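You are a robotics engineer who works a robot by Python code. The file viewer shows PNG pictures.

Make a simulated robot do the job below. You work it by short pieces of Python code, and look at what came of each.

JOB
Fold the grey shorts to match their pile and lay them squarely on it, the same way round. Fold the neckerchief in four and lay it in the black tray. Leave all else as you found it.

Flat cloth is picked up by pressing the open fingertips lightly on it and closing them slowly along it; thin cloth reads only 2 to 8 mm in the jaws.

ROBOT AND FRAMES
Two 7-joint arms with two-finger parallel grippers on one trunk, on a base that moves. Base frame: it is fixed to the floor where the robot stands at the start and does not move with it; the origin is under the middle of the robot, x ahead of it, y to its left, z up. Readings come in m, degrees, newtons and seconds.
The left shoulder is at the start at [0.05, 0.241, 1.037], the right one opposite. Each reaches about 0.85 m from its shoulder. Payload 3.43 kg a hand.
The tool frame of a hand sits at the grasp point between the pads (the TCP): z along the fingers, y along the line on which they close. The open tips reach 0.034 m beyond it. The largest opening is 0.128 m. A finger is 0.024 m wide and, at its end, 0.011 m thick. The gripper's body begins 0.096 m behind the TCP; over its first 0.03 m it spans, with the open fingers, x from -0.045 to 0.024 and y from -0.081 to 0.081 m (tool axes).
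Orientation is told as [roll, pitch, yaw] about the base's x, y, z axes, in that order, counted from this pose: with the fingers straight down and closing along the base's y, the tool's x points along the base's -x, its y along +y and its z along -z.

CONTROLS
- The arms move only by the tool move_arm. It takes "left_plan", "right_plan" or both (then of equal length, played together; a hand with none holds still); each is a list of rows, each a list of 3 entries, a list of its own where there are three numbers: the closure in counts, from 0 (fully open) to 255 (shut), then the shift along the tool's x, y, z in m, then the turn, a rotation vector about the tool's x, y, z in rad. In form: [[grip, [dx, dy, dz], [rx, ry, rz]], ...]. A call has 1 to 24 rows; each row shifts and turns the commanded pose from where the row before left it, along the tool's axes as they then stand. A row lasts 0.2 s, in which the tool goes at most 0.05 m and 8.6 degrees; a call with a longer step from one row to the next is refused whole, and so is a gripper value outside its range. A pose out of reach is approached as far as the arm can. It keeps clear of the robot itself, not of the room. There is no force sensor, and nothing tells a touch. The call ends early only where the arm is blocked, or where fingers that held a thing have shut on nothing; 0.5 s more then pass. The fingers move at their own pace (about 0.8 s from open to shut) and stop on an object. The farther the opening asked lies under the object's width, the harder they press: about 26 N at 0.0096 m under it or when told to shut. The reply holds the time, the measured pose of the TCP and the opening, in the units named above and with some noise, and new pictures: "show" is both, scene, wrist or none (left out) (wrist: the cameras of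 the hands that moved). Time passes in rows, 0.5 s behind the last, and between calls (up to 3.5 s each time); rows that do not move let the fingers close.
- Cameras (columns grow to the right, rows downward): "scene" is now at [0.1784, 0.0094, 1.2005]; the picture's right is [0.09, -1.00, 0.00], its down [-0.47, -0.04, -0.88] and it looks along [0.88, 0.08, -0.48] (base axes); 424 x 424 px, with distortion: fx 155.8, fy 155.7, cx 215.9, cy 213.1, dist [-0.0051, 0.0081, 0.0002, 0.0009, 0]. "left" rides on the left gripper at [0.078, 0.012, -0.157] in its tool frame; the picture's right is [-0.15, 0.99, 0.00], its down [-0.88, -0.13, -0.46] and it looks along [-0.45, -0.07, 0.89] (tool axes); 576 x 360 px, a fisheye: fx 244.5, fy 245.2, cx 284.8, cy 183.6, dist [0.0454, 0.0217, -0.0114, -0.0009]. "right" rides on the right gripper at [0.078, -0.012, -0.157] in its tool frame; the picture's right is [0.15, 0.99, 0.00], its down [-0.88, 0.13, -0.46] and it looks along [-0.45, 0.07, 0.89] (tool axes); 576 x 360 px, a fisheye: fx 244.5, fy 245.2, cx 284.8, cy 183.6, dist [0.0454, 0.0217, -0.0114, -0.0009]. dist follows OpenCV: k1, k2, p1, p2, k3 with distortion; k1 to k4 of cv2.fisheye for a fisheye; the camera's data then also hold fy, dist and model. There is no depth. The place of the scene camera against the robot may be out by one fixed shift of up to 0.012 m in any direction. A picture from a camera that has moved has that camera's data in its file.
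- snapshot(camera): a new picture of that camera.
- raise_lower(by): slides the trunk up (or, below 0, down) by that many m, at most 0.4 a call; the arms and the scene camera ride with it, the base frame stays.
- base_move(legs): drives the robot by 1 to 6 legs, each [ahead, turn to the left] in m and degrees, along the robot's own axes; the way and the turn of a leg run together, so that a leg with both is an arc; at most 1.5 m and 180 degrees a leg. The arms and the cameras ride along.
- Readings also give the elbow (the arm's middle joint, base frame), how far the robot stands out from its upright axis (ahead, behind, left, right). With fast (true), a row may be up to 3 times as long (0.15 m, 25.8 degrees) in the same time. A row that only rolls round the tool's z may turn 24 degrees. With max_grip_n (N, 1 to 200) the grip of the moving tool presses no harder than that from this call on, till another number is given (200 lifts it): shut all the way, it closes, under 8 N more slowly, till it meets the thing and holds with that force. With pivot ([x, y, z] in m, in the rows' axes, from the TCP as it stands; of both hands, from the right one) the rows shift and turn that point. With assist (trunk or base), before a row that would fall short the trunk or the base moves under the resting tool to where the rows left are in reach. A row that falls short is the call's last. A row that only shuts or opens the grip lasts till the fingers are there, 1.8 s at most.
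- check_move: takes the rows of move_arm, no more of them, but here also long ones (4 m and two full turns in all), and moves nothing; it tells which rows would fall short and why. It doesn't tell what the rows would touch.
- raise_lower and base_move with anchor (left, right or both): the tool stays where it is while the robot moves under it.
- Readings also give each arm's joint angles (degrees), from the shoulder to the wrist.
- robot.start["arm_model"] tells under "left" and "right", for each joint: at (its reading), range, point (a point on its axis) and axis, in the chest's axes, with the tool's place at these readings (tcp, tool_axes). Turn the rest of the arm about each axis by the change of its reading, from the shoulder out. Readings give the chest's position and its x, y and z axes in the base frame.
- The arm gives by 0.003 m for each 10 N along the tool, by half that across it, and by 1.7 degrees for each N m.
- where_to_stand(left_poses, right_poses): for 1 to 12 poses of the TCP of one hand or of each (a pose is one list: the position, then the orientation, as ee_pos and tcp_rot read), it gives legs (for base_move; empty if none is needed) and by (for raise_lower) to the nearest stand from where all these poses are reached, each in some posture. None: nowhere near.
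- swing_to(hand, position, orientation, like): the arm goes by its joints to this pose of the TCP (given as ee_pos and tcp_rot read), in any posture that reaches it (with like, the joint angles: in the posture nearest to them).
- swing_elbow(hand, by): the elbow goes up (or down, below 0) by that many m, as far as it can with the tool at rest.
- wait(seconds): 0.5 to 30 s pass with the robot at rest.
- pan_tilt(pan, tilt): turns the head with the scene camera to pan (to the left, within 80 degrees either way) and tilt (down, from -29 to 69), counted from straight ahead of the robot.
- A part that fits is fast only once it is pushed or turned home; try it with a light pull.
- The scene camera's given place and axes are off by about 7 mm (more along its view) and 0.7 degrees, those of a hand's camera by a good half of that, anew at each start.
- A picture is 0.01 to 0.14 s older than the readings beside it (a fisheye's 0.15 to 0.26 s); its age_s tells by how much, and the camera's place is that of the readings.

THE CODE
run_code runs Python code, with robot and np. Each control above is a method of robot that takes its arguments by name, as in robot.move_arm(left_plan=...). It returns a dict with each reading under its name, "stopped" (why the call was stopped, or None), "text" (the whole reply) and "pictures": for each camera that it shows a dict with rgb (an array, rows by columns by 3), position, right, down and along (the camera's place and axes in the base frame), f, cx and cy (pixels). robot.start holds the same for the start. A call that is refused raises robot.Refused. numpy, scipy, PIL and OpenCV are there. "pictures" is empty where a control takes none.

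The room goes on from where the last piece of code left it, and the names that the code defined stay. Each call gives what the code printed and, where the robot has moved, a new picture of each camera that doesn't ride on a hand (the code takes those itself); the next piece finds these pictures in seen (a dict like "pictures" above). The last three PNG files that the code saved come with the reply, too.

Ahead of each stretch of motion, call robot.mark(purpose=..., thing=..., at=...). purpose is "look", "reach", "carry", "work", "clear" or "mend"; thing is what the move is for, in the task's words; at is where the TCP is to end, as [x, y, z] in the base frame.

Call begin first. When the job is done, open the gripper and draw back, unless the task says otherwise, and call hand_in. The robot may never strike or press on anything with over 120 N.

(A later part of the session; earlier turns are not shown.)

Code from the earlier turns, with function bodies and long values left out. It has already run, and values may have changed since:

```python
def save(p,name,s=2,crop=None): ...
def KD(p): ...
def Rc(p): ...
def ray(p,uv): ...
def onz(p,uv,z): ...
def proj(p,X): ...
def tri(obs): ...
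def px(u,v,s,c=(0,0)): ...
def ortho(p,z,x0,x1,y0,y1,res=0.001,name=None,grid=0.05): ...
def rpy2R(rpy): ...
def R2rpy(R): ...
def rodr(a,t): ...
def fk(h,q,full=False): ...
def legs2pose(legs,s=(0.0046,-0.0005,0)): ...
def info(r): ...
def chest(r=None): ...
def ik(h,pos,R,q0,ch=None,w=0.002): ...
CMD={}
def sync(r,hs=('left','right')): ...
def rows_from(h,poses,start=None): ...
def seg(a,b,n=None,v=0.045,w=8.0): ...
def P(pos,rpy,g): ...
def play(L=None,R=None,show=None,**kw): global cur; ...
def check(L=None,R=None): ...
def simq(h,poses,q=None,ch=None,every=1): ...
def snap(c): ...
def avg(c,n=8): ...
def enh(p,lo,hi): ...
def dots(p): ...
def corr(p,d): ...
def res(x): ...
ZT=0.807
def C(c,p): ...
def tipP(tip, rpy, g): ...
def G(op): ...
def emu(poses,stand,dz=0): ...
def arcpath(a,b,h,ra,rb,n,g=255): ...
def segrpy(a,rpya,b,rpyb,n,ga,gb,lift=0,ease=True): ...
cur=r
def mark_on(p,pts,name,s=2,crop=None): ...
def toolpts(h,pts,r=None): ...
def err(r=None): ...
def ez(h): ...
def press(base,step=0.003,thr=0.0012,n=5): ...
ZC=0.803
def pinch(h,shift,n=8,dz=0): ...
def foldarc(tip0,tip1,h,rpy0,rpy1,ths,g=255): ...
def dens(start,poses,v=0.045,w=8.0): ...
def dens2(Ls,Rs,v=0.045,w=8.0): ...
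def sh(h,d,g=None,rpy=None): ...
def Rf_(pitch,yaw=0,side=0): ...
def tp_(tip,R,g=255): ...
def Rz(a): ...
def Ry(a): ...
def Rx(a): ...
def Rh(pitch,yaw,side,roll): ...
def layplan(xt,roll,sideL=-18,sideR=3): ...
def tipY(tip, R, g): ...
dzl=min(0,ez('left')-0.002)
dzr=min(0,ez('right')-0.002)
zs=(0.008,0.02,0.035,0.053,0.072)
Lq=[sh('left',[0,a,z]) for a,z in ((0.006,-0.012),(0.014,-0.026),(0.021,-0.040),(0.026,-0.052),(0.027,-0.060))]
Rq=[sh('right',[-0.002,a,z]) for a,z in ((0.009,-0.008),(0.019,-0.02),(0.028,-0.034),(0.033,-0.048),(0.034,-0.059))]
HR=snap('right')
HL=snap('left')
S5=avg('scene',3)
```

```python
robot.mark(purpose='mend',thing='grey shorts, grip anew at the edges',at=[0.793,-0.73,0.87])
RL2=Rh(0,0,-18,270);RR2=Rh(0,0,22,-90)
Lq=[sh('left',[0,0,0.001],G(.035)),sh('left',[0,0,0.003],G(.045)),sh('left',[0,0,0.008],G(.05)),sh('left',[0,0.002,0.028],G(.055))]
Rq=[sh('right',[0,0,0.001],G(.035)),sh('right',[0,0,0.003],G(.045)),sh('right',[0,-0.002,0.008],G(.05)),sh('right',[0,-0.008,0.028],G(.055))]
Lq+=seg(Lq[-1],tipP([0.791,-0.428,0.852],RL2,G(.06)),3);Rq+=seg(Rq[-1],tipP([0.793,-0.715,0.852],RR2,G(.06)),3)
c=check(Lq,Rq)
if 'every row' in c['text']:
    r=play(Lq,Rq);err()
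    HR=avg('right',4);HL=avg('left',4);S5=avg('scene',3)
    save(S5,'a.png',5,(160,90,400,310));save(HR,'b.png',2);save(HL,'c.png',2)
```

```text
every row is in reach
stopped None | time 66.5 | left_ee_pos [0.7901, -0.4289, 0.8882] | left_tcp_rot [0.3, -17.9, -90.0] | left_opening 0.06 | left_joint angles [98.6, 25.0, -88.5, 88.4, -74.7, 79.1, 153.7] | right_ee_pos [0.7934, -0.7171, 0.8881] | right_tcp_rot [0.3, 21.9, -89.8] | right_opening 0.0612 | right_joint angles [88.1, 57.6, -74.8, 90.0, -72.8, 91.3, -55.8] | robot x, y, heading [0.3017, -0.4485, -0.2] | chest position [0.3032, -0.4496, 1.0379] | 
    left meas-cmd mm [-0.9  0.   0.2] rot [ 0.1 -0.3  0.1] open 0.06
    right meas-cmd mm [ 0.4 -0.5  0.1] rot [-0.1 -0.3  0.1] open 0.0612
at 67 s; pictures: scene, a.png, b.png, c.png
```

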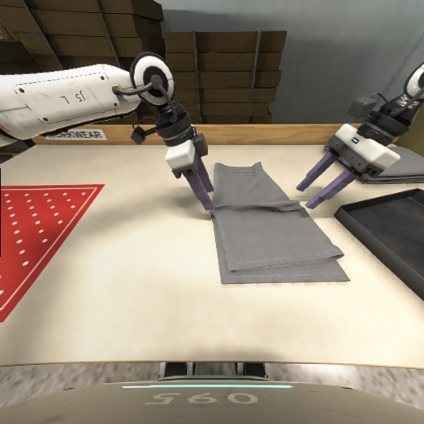

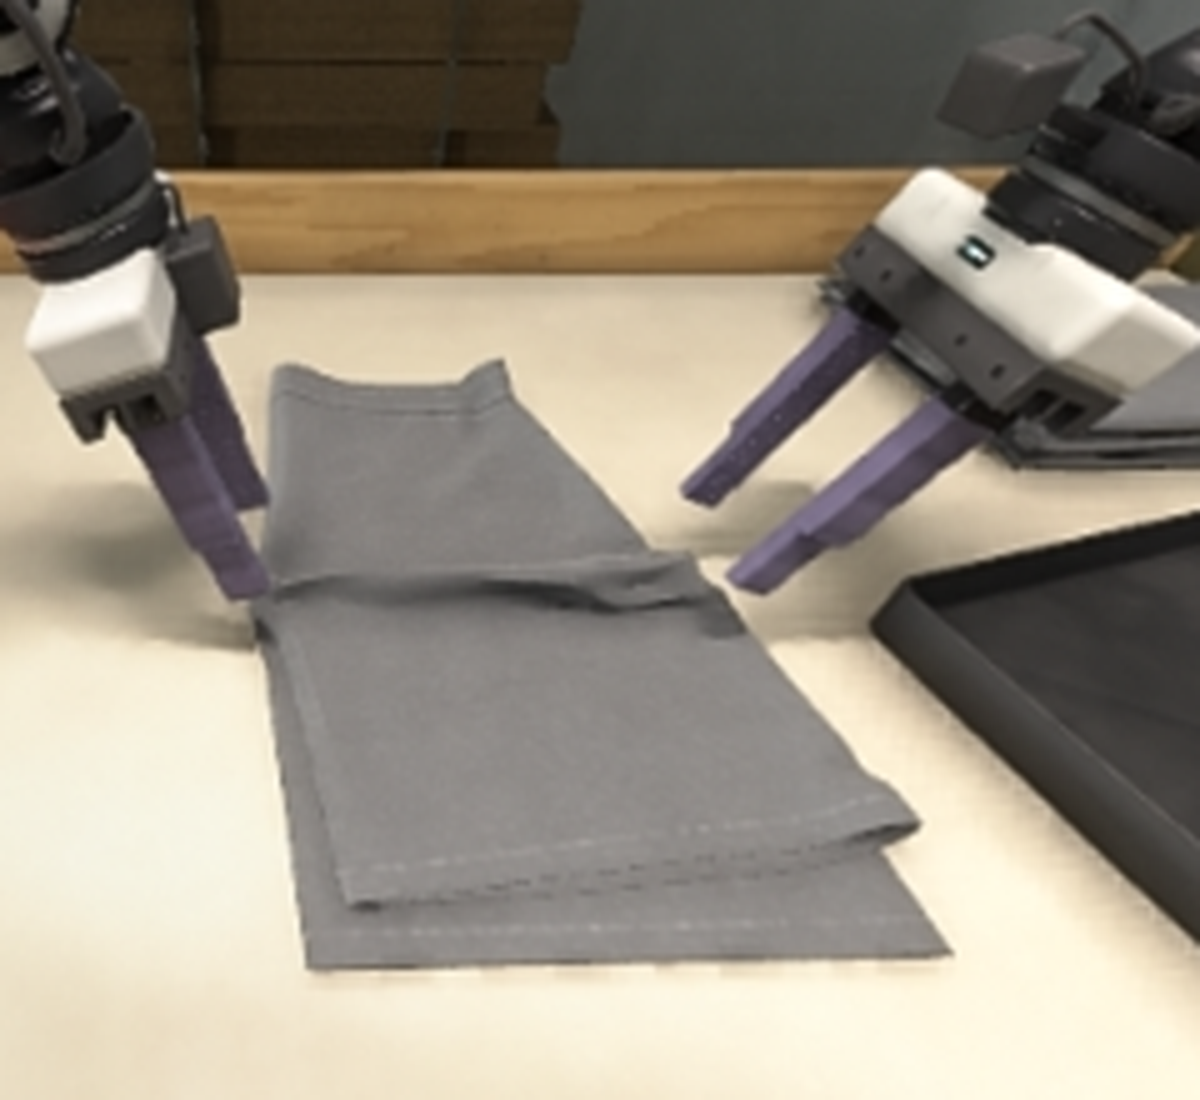

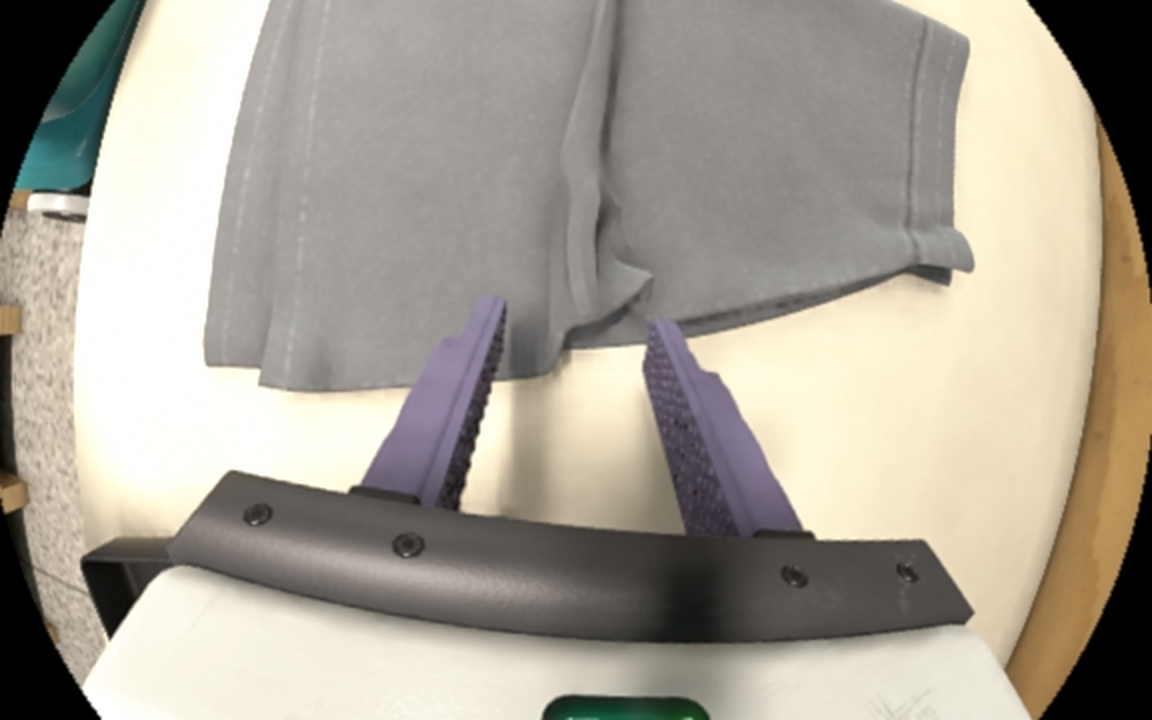

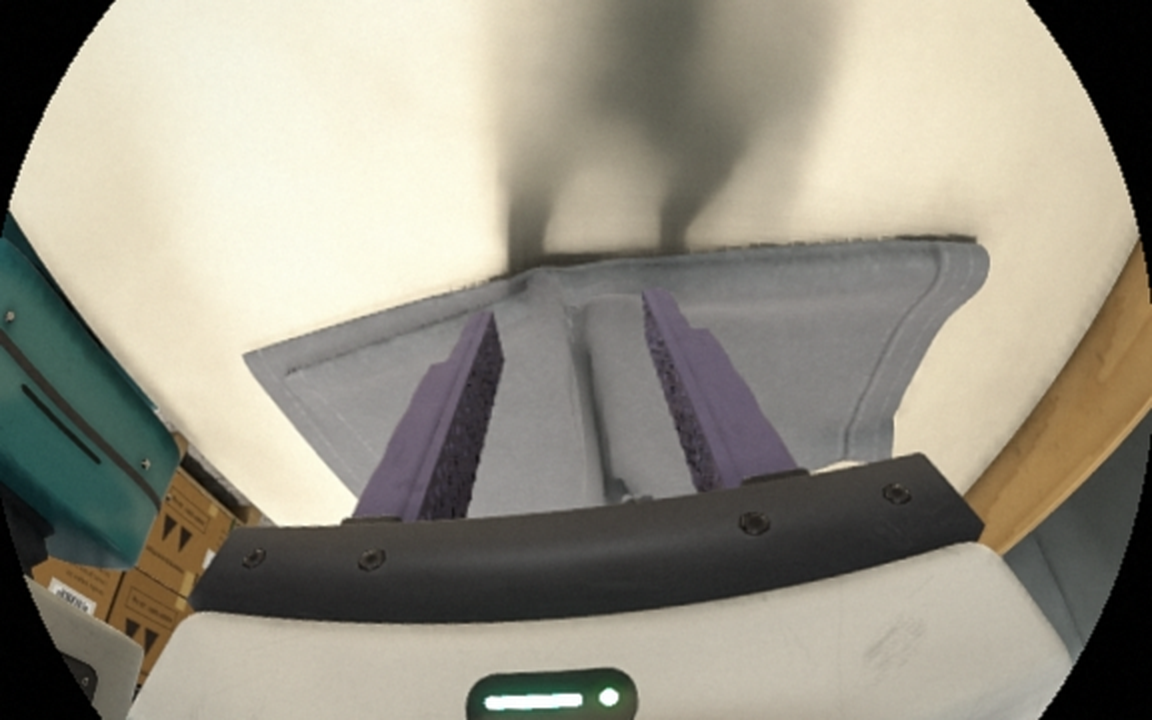

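```python
ortho(enh(HR,90,200),0.806,0.68,0.92,-0.78,-0.60,0.00025,'a.png',0.02)
ortho(enh(HL,60,200),0.808,0.68,0.92,-0.54,-0.38,0.00025,'b.png',0.02)
ortho(enh(C('scene',S5),30,230),ZT+0.002,0.5,1.15,-0.85,-0.3,0.0007,'c.png',0.05)
```

```text
at 67 s; pictures: a.png, b.png, c.png
```

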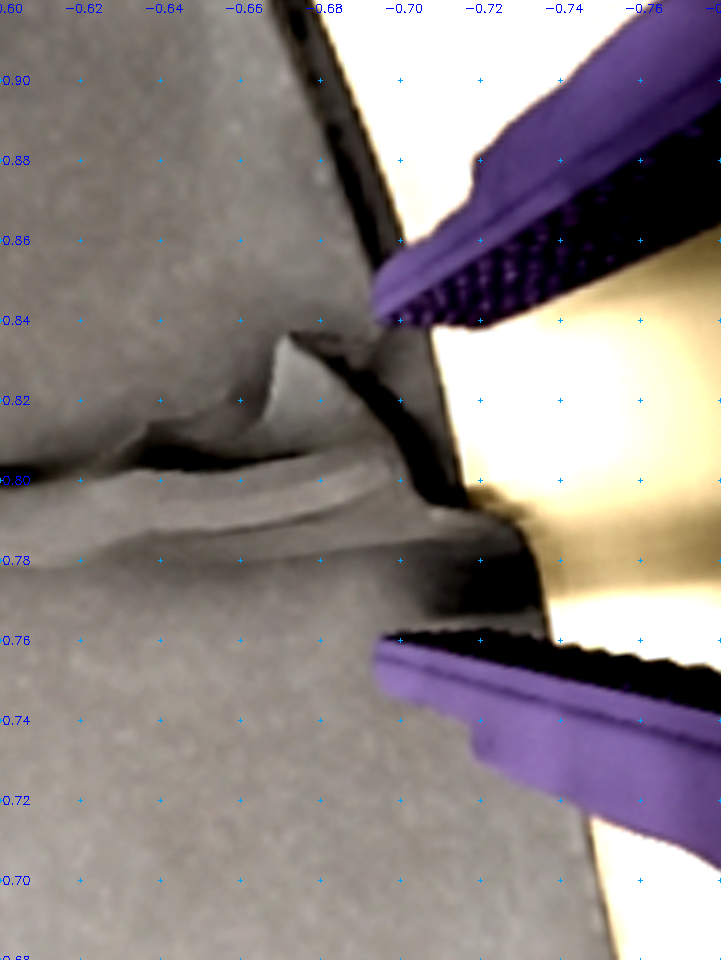

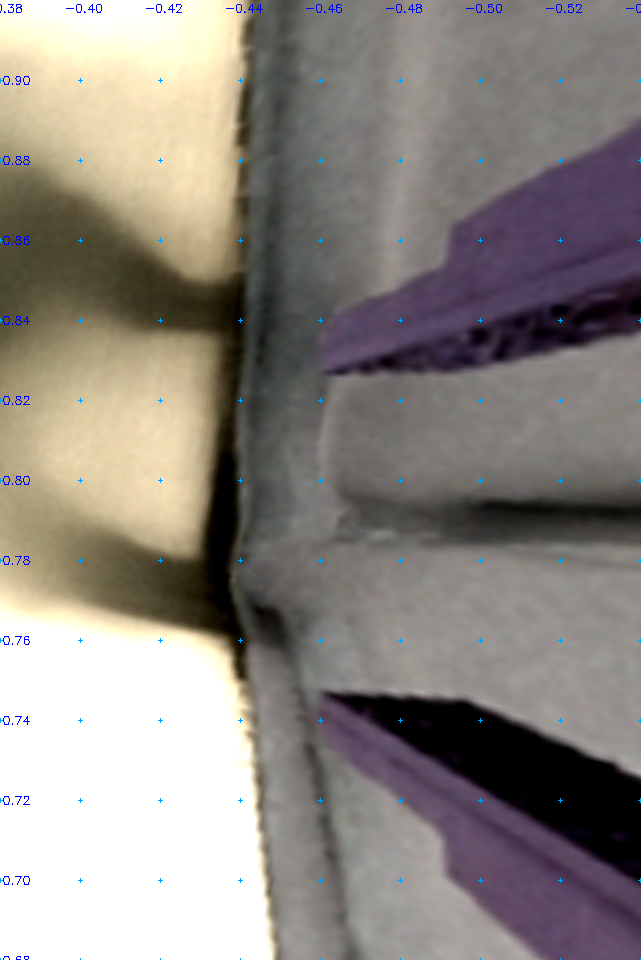

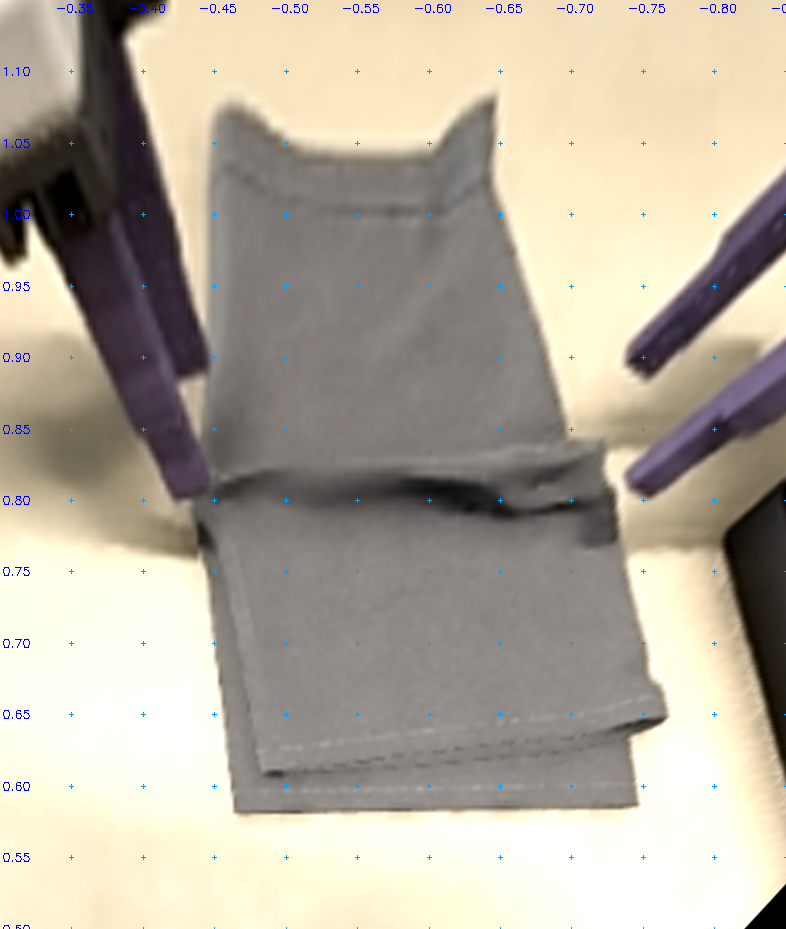

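```python
RRp=Rh(0,9,35,-90);OP=0.038
Ra=np.array([0.678,-0.7455,ZC])
robot.mark(purpose='mend',thing='grey shorts, draw the upper leg straight',at=[float(v) for v in tipP(Ra,RRp,0)[0]])
Rq=seg(CMD['right'],tipP(Ra+[0,0,0.025],RRp,G(OP)),4)+[tipP(Ra+[0,0,dz],RRp,G(OP)) for dz in (0.01,0.002,-0.0022)]
c=check(None,Rq)
if 'every row' in c['text']:
    r=play(None,Rq);err()
    HR=snap('right');save(HR,'a.png',4,(170,100,410,260))
```

```text
every row is in reach
stopped None | time 68.3 | left_ee_pos [0.79, -0.4288, 0.8883] | left_tcp_rot [0.3, -17.9, -90.0] | left_opening 0.06 | left_joint angles [98.7, 25.0, -88.5, 88.4, -74.7, 79.1, 153.8] | right_ee_pos [0.6798, -0.756, 0.8368] | right_tcp_rot [0.1, 35.3, -81.0] | right_opening 0.0384 | right_joint angles [73.0, 80.8, -72.7, 105.3, -58.2, 82.4, -77.0] | robot x, y, heading [0.3017, -0.4485, -0.2] | chest position [0.3029, -0.4494, 1.0381] | 
    left meas-cmd mm [-1.   0.1  0.3] rot [ 0.1 -0.3  0.1] open 0.06
    right meas-cmd mm [ 0.3 -0.9  1.3] rot [ 0.3 -0.  -0.1] open 0.0384
at 68 s; pictures: scene, a.png
```

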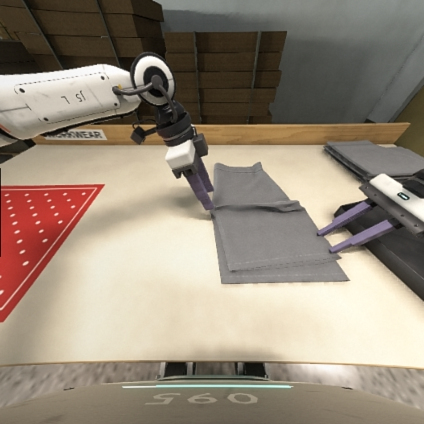

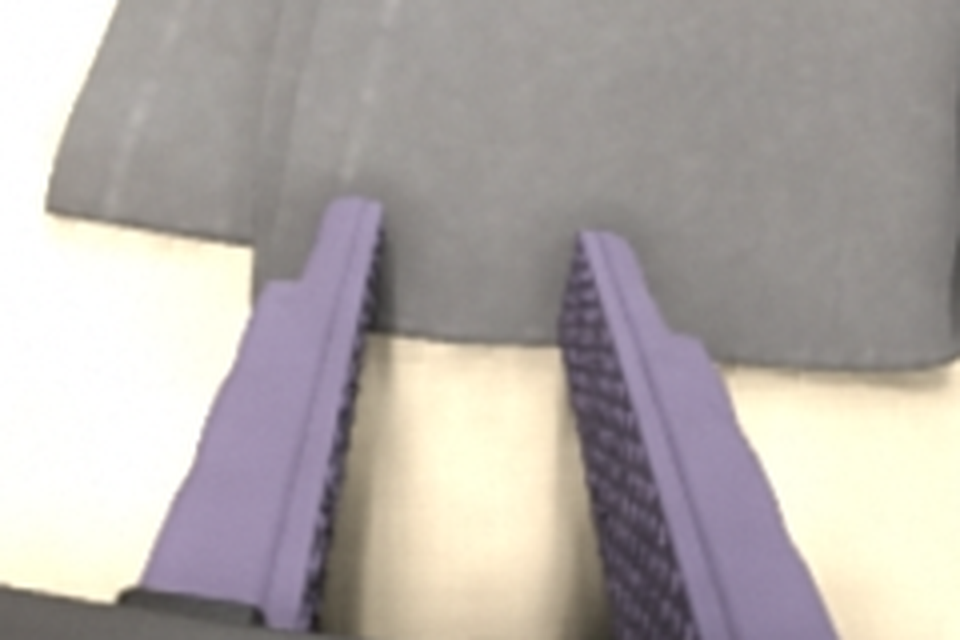

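```python
u=np.array([np.cos(np.radians(9)),np.sin(np.radians(9)),0])
r=play(None,pinch('right',u*0.015,6,-0.0006));err()
if cur['right_opening']>0.002:
    Rq=[sh('right',dd) for dd in ([0,0,0.008],[-0.008,0.003,0.018],[-0.022,0.009,0.024],[-0.037,0.015,0.024],[-0.05,0.02,0.019],[-0.058,0.023,0.012])]
    r=play(None,Rq);err()
HR=avg('right',3);S5=avg('scene',3)
save(S5,'a.png',5,(160,90,400,310));save(HR,'b.png',2)
ortho(enh(C('scene',S5),30,230),ZT+0.002,0.5,1.15,-0.85,-0.3,0.0007,'c.png',0.05)
```

```text
stopped None | time 70.1 | left_ee_pos [0.79, -0.4287, 0.8883] | left_tcp_rot [0.3, -17.9, -90.0] | left_opening 0.06 | left_joint angles [98.7, 25.0, -88.5, 88.3, -74.7, 79.1, 153.8] | right_ee_pos [0.6948, -0.7536, 0.8367] | right_tcp_rot [0.0, 35.1, -80.7] | right_opening 0.003 | right_joint angles [73.4, 77.7, -72.3, 102.2, -59.0, 83.5, -76.9] | robot x, y, heading [0.3017, -0.4485, -0.2] | chest position [0.3029, -0.4494, 1.038] | 
    left meas-cmd mm [-1.   0.2  0.3] rot [ 0.1 -0.3  0.1] open 0.06
    right meas-cmd mm [ 0.5 -0.9  1.8] rot [0.1 0.  0.3] open 0.003
stopped None | time 71.7 | left_ee_pos [0.7902, -0.4289, 0.8881] | left_tcp_rot [0.3, -17.9, -89.9] | left_opening 0.06 | left_joint angles [98.7, 25.0, -88.5, 88.3, -74.7, 79.1, 153.7] | right_ee_pos [0.637, -0.7308, 0.8464] | right_tcp_rot [0.1, 35.1, -80.7] | right_opening 0.0027 | right_joint angles [72.1, 86.5, -71.2, 117.2, -57.4, 79.1, -71.8] | robot x, y, heading [0.3017, -0.4485, -0.2] | chest position [0.3032, -0.4496, 1.038] | 
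    left meas-cmd mm [-0.8  0.   0.1] rot [ 0.1 -0.3  0.2] open 0.06
    right meas-cmd mm [ 0.7 -1.1 -0.5] rot [ 0.1 -0.1  0.2] open 0.0027
at 72 s; pictures: scene, a.png, b.png, c.png
```

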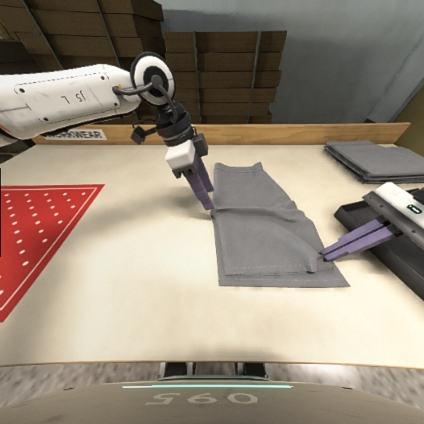

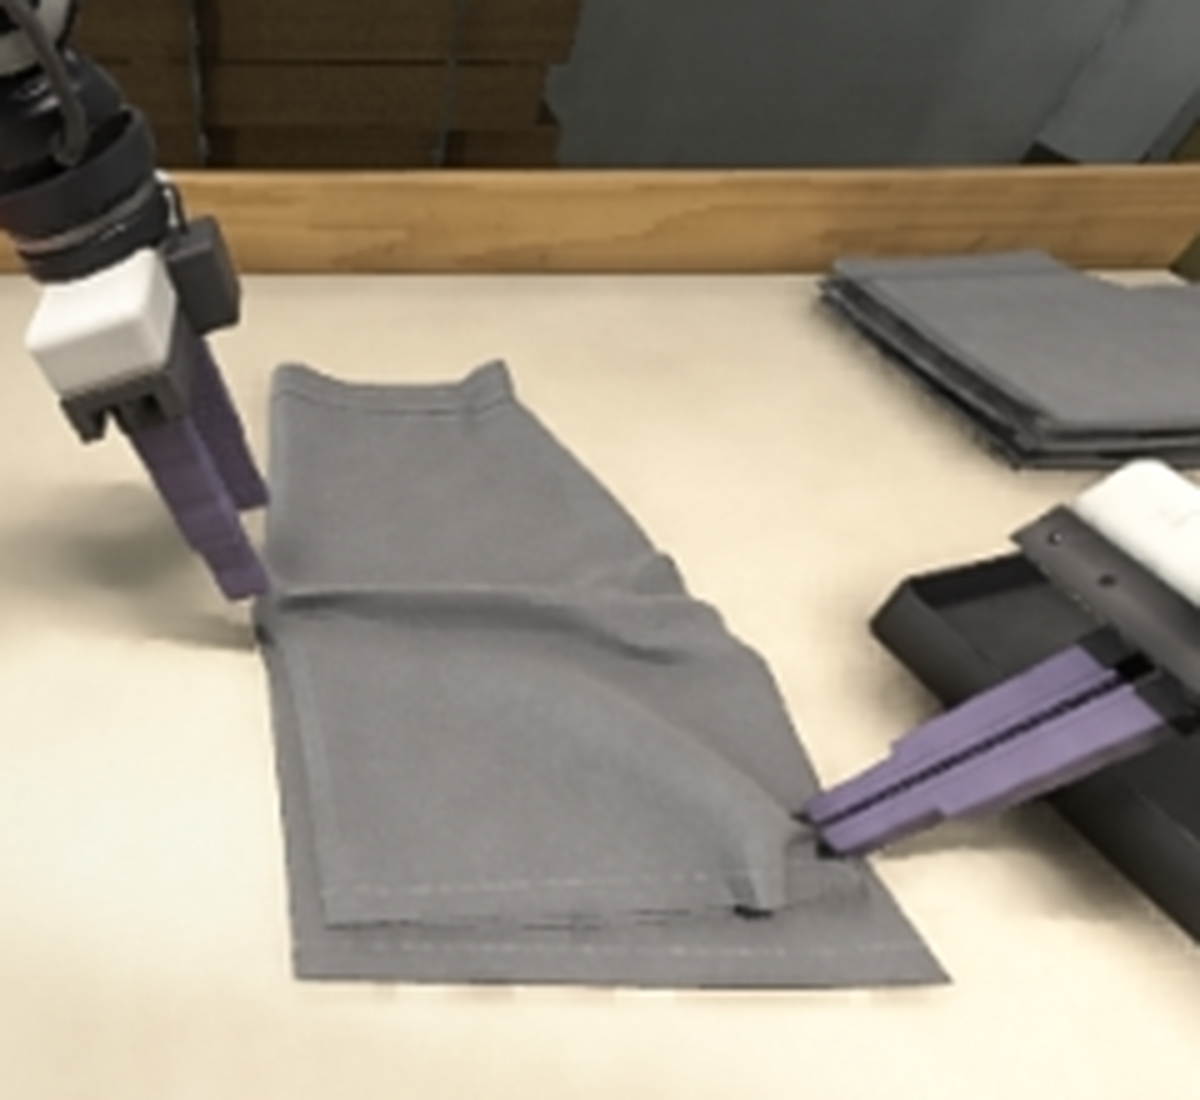

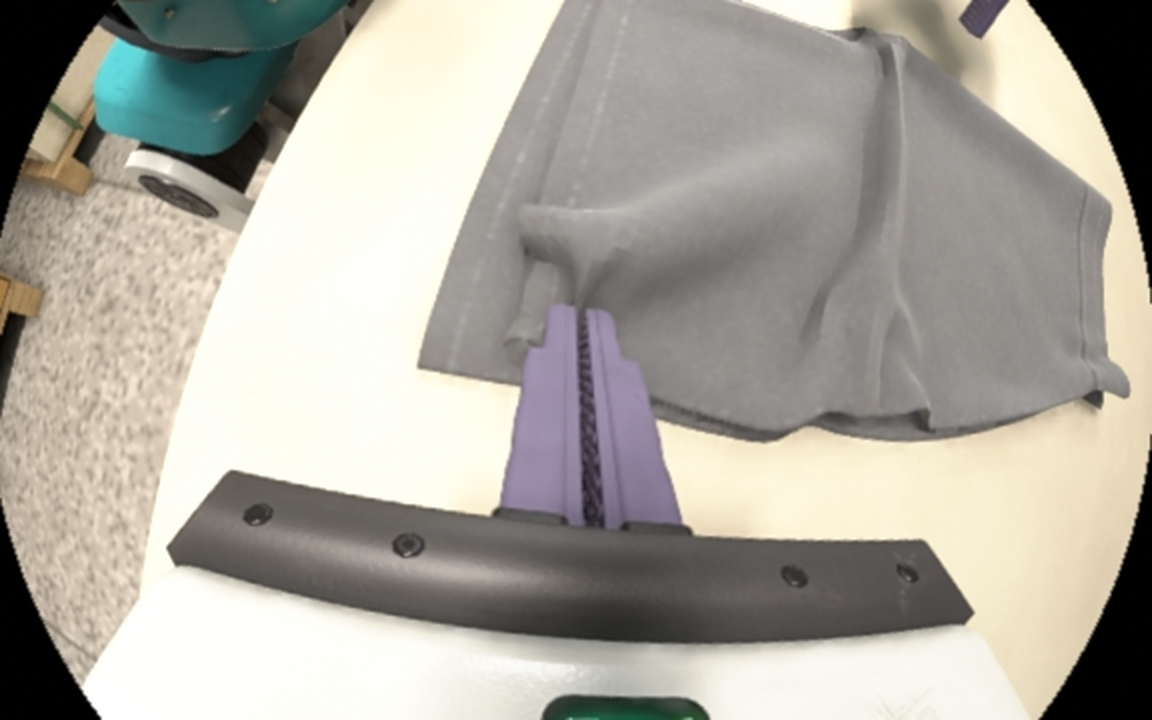

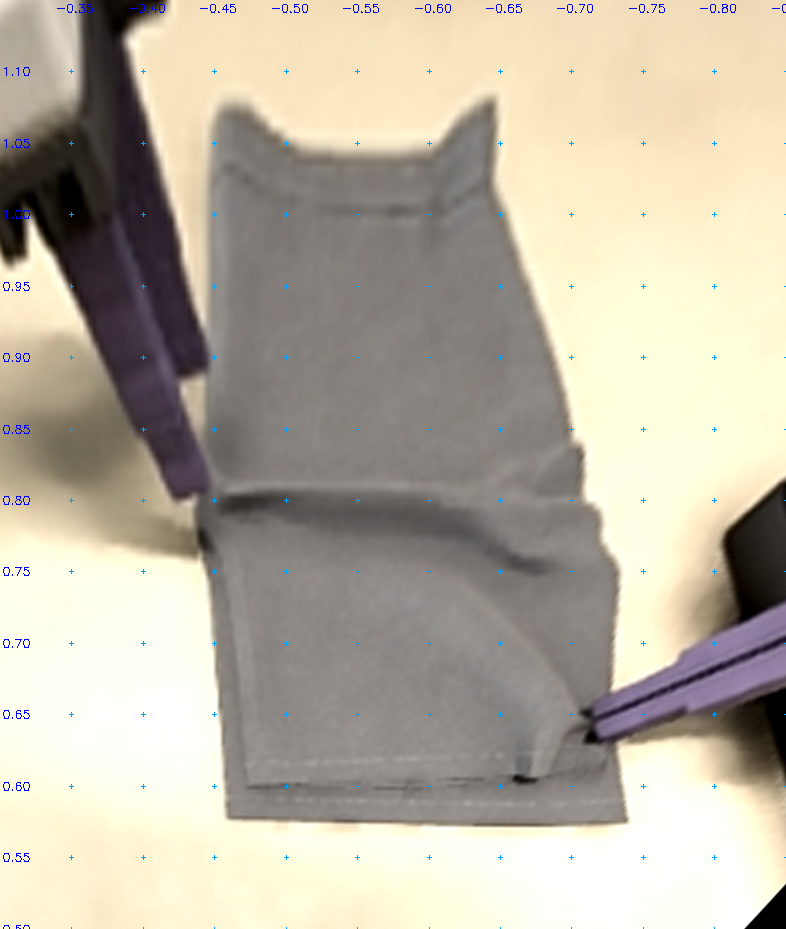

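```python
Rq=[sh('right',dd) for dd in ([-0.002,-0.003,0.014],[-0.009,-0.007,0.024],[-0.018,-0.010,0.022],[-0.024,-0.011,0.012],[-0.026,-0.011,0.002])]
r=play(None,Rq);err()
HR=avg('right',3);S5=avg('scene',3)
save(S5,'a.png',5,(160,90,400,310));save(HR,'b.png',2)
ortho(enh(C('scene',S5),30,230),ZT+0.002,0.5,1.15,-0.85,-0.3,0.0007,'c.png',0.05)
```

```text
stopped None | time 73.1 | left_ee_pos [0.7902, -0.4289, 0.8881] | left_tcp_rot [0.3, -17.9, -89.9] | left_opening 0.06 | left_joint angles [98.7, 25.0, -88.5, 88.3, -74.7, 79.1, 153.7] | right_ee_pos [0.6111, -0.7415, 0.8485] | right_tcp_rot [0.2, 35.2, -80.6] | right_opening 0.0027 | right_joint angles [71.1, 92.4, -70.9, 120.9, -55.6, 78.8, -74.3] | robot x, y, heading [0.3017, -0.4485, -0.2] | chest position [0.3032, -0.4496, 1.038] | 
    left meas-cmd mm [-0.8  0.   0.1] rot [ 0.1 -0.3  0.2] open 0.06
    right meas-cmd mm [ 0.8 -0.8 -0.4] rot [ 0.2 -0.1  0.3] open 0.0027
at 73 s; pictures: scene, a.png, b.png, c.png
```

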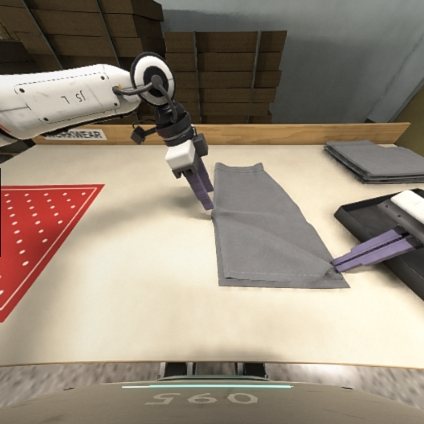

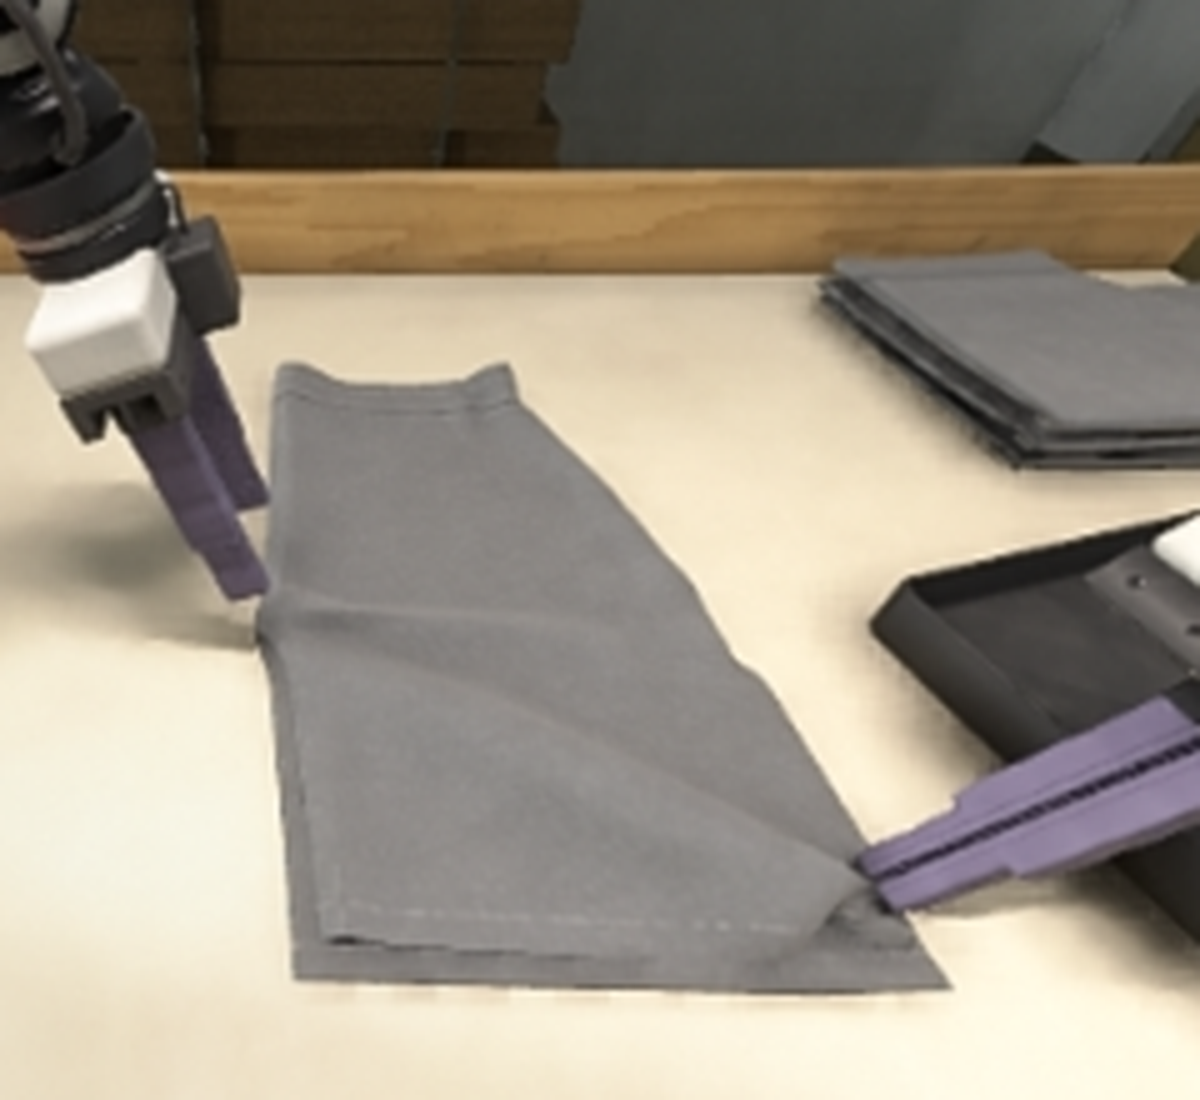

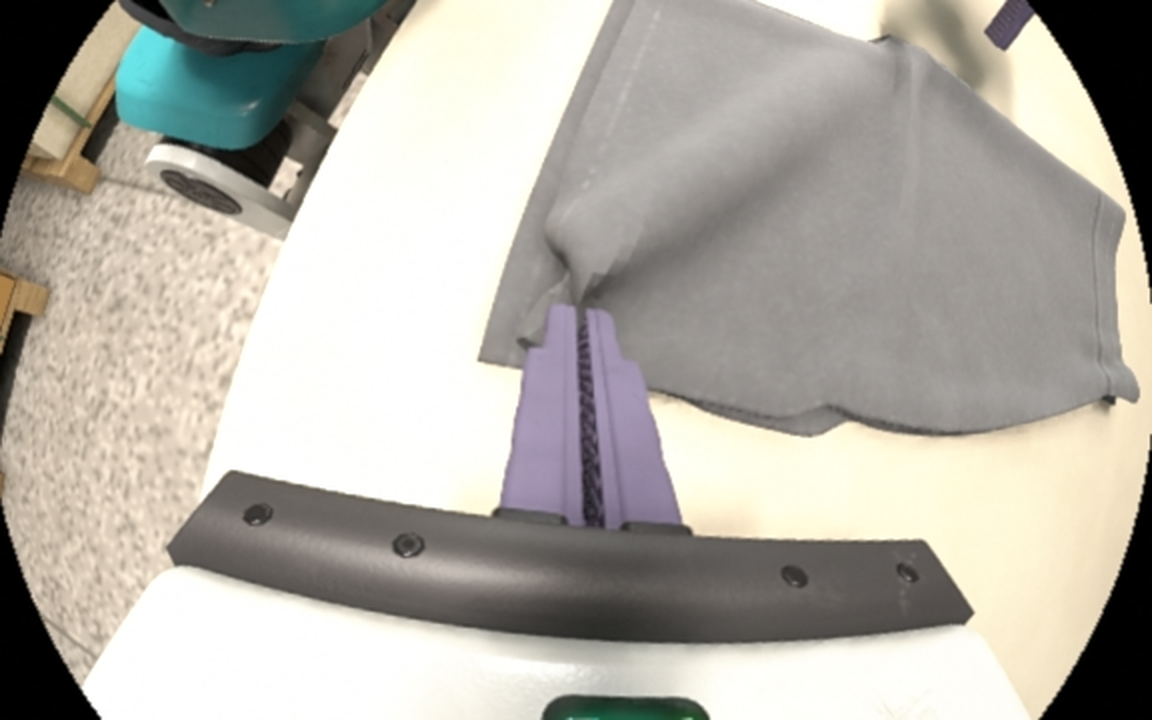

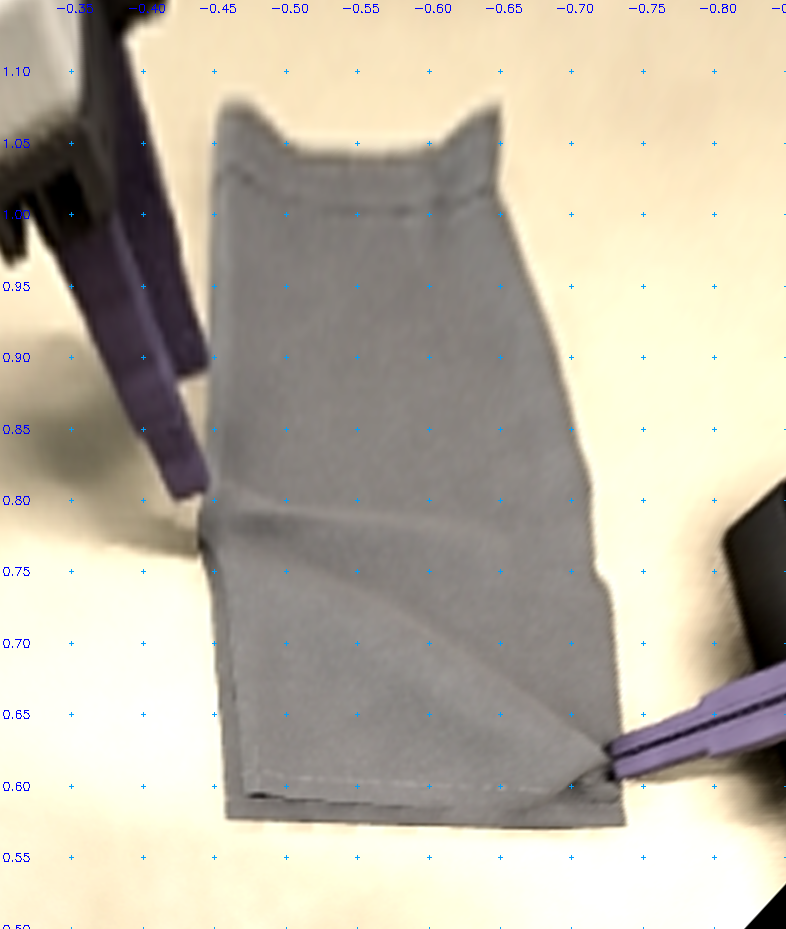

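```python
robot.mark(purpose='reach',thing='grey shorts, lower half at the fold line',at=[0.785,-0.73,0.87])
RR2=Rh(0,0,38,-90)
Rq=[sh('right',[0,0,0.0005],G(.03)),sh('right',[0,-0.001,0.002],G(.036)),sh('right',[0,-0.005,0.008],G(.04)),sh('right',[0.005,-0.016,0.028],G(.05))]
Rq+=seg(Rq[-1],tipP([0.785,-0.722,0.836],RR2,G(.06)),4)
r=play(None,Rq);err()
HR=avg('right',4);HL=avg('left',4);S5=avg('scene',3)
save(HR,'a.png',2)
ortho(enh(HR,90,200),0.804,0.68,0.92,-0.78,-0.60,0.00025,'b.png',0.02)
ortho(enh(HL,60,200),0.806,0.68,0.92,-0.54,-0.38,0.00025,'c.png',0.02)
```

```text
stopped None | time 75.7 | left_ee_pos [0.79, -0.429, 0.8884] | left_tcp_rot [0.4, -17.9, -90.0] | left_opening 0.06 | left_joint angles [98.9, 24.9, -88.6, 88.3, -74.5, 79.1, 153.7] | right_ee_pos [0.7851, -0.7335, 0.8698] | right_tcp_rot [-0.1, 38.0, -89.6] | right_opening 0.0604 | right_joint angles [80.3, 64.5, -73.2, 85.9, -59.1, 84.3, -69.6] | robot x, y, heading [0.3017, -0.4485, -0.2] | chest position [0.3029, -0.4497, 1.0368] | 
    left meas-cmd mm [-1.  -0.1  0.4] rot [ 0.1 -0.4  0.1] open 0.06
    right meas-cmd mm [ 0.1 -0.  -0.4] rot [-0.   0.1  0.5] open 0.0604
at 76 s; pictures: scene, a.png, b.png, c.png
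```

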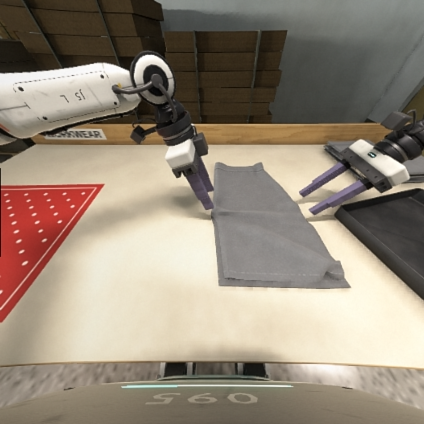

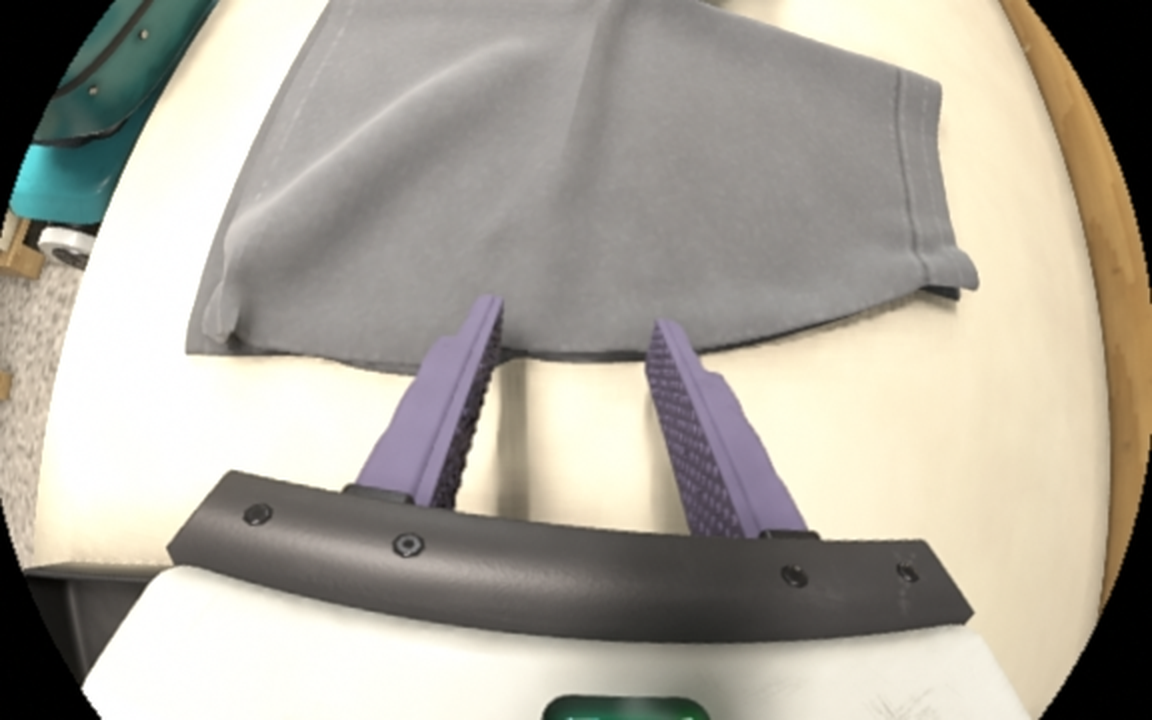

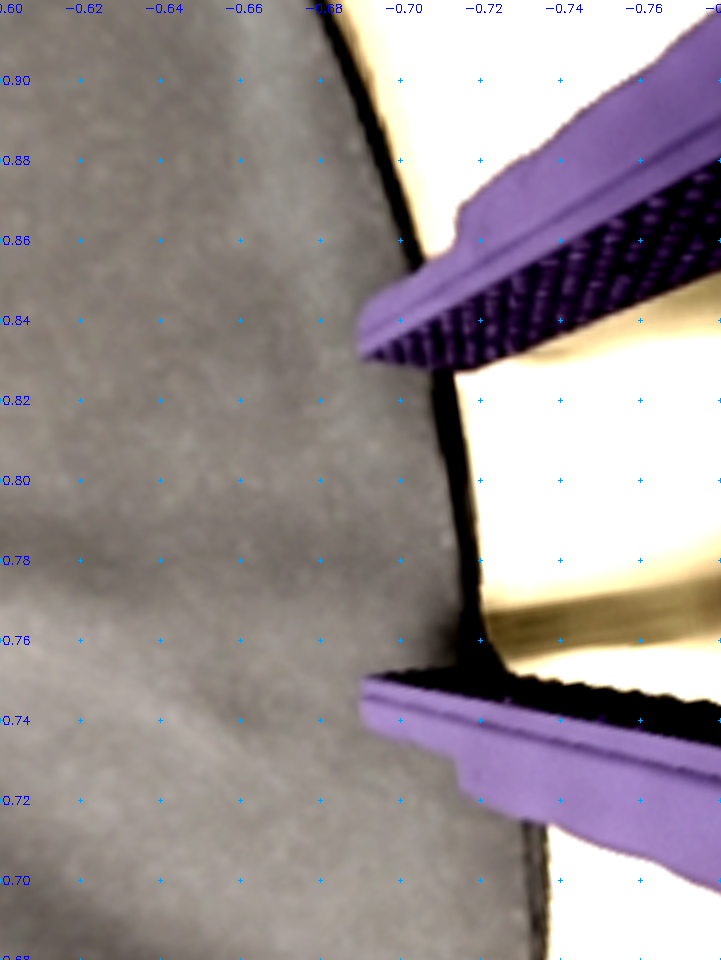

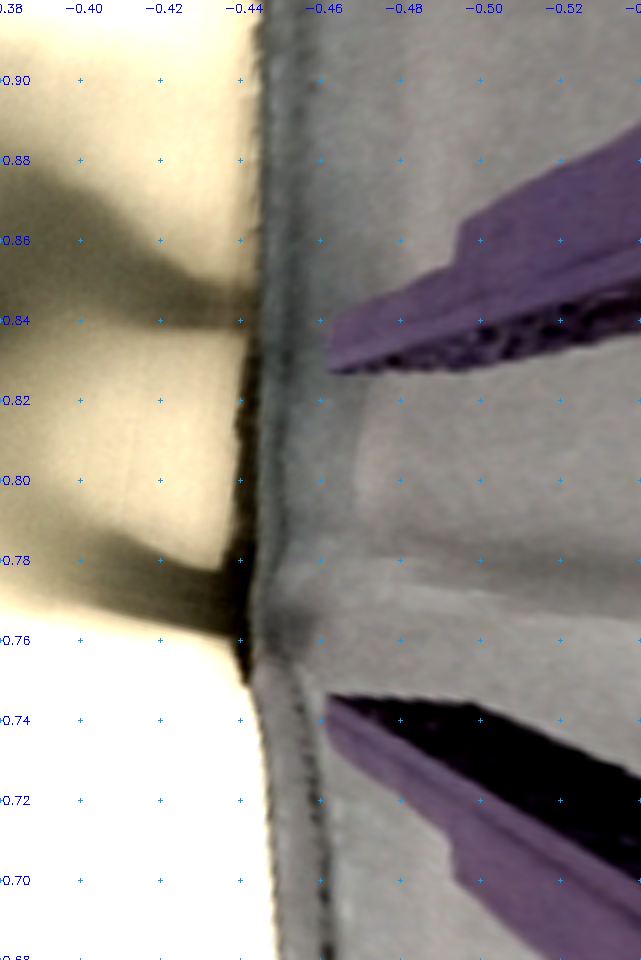

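```python
OP=0.06
RR3=Rz(14)@Ry(-2.8)@Rx(30)@rpy2R([0,0,-90]);RL3=Rz(0)@Ry(-2.2)@Rx(-24)@rpy2R([0,0,270])
print(RR3[:,1],RL3[:,1])
Ra=np.array([0.785,-0.715,0.8048]);La=np.array([0.785,-0.453,0.8045])
Rq=seg(CMD['right'],tipP(Ra+[0,0,0.016],RR3,G(0.085)),3);Lq=seg(CMD['left'],tipP(La+[0,0,0.022],RL3,G(OP)),3)
c=check(Lq,Rq)
if 'every row' in c['text']:
    r=play(Lq,Rq);err()
    HR=avg('right',5);HL=avg('left',4)
    save(enh(HR,60,230),'a.png',4,(170,100,410,260))
    ortho(enh(HR,50,200),0.804,0.70,0.86,-0.76,-0.66,0.0002,'b.png',0.01)
    ortho(enh(HL,50,200),0.804,0.70,0.86,-0.51,-0.41,0.0002,'c.png',0.01)
```

```text
[0.96913733 0.24163307 0.04884977] [ 9.99262916e-01 -2.02847840e-16  3.83878091e-02]
every row is in reach
stopped None | time 76.8 | left_ee_pos [0.7828, -0.4504, 0.8625] | left_tcp_rot [2.3, -23.8, -90.7] | left_opening 0.06 | left_joint angles [94.6, 26.8, -88.7, 93.4, -78.0, 70.5, 155.6] | right_ee_pos [0.7851, -0.7221, 0.8558] | right_tcp_rot [3.0, 29.7, -74.3] | right_opening 0.0844 | right_joint angles [82.2, 58.9, -74.5, 85.2, -66.2, 89.6, -77.5] | robot x, y, heading [0.3017, -0.4485, -0.2] | chest position [0.3031, -0.4497, 1.0368] | 
    left meas-cmd mm [-0.8 -0.3  0.1] rot [0.2 0.1 0.2] open 0.06
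    right meas-cmd mm [ 0.2 -0.3 -0.4] rot [-0.3  0.1  0.2] open 0.0844
at 77 s; pictures: scene, a.png, b.png, c.png
```

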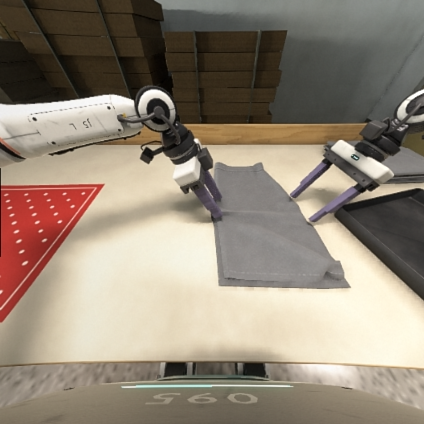

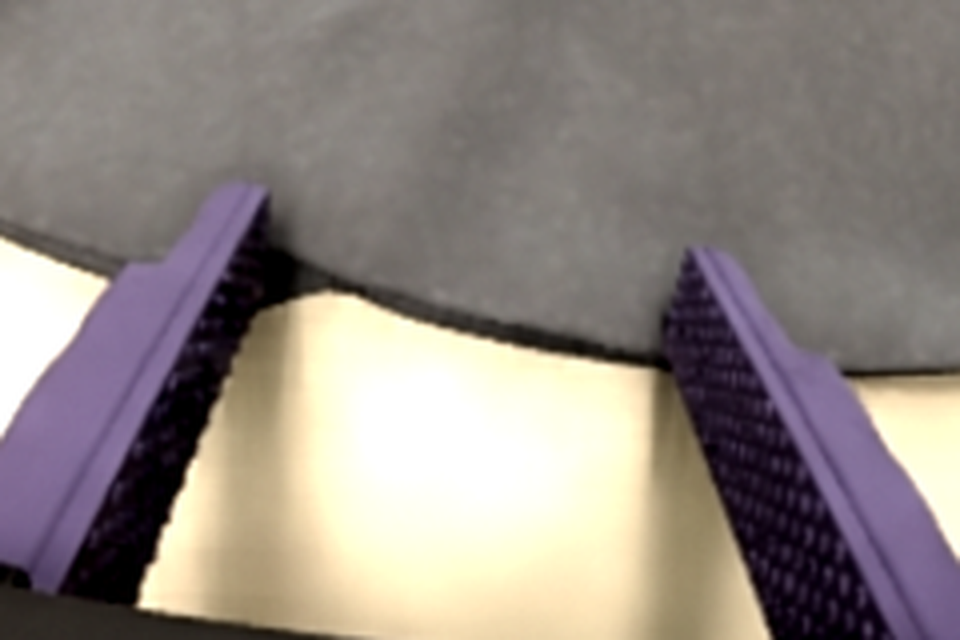

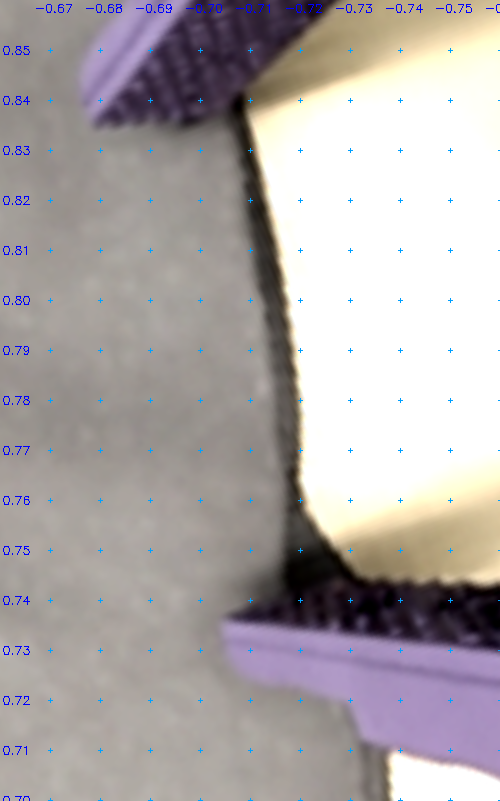

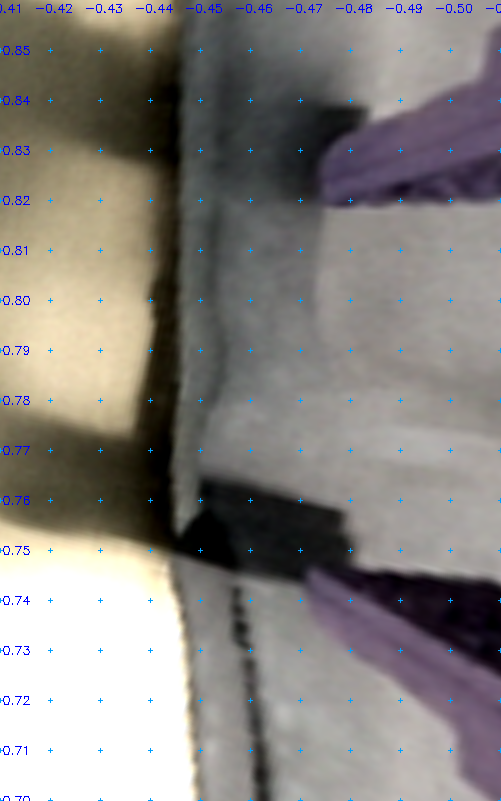

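```python
RR3=Rz(16)@Ry(-2.6)@Rx(32)@rpy2R([0,0,-90])
Ra=np.array([0.7805,-0.7122,0.8048]);La=np.array([0.782,-0.453,0.8045])
Rq=[tipP(Ra+[0,0,dz],RR3,G(0.0615)) for dz in (0.013,0.010,0.007,0.003,-0.001)];Lq=[tipP(La+[0,0,dz],RL3,G(0.06)) for dz in (0.016,0.011,0.007,0.003,-0.001)]
robot.mark(purpose='reach',thing='grey shorts, both halves at the fold line',at=[float(v) for v in Rq[-1][0]])
r=play(Lq,Rq);err()
HR=avg('right',5);HL=avg('left',4)
save(enh(HR,10,200),'a.png',6,(200,120,380,230));save(enh(HL,10,200),'b.png',6,(200,120,380,230))
```

```text
stopped None | time 78.2 | left_ee_pos [0.7806, -0.4506, 0.841] | left_tcp_rot [2.6, -23.9, -90.9] | left_opening 0.06 | left_joint angles [92.6, 27.2, -89.9, 94.6, -80.2, 68.1, 155.9] | right_ee_pos [0.7812, -0.7207, 0.839] | right_tcp_rot [3.2, 31.7, -72.3] | right_opening 0.0616 | right_joint angles [79.6, 58.9, -74.5, 84.3, -65.0, 88.6, -81.4] | robot x, y, heading [0.3017, -0.4485, -0.2] | chest position [0.3029, -0.4496, 1.0369] | 
    left meas-cmd mm [-0.  -0.5  1.6] rot [ 0.1 -0.2  0.2] open 0.06
    right meas-cmd mm [ 0.1 -0.5  0. ] rot [-0.2 -0.2  0. ] open 0.0616
at 78 s; pictures: scene, a.png, b.png
```

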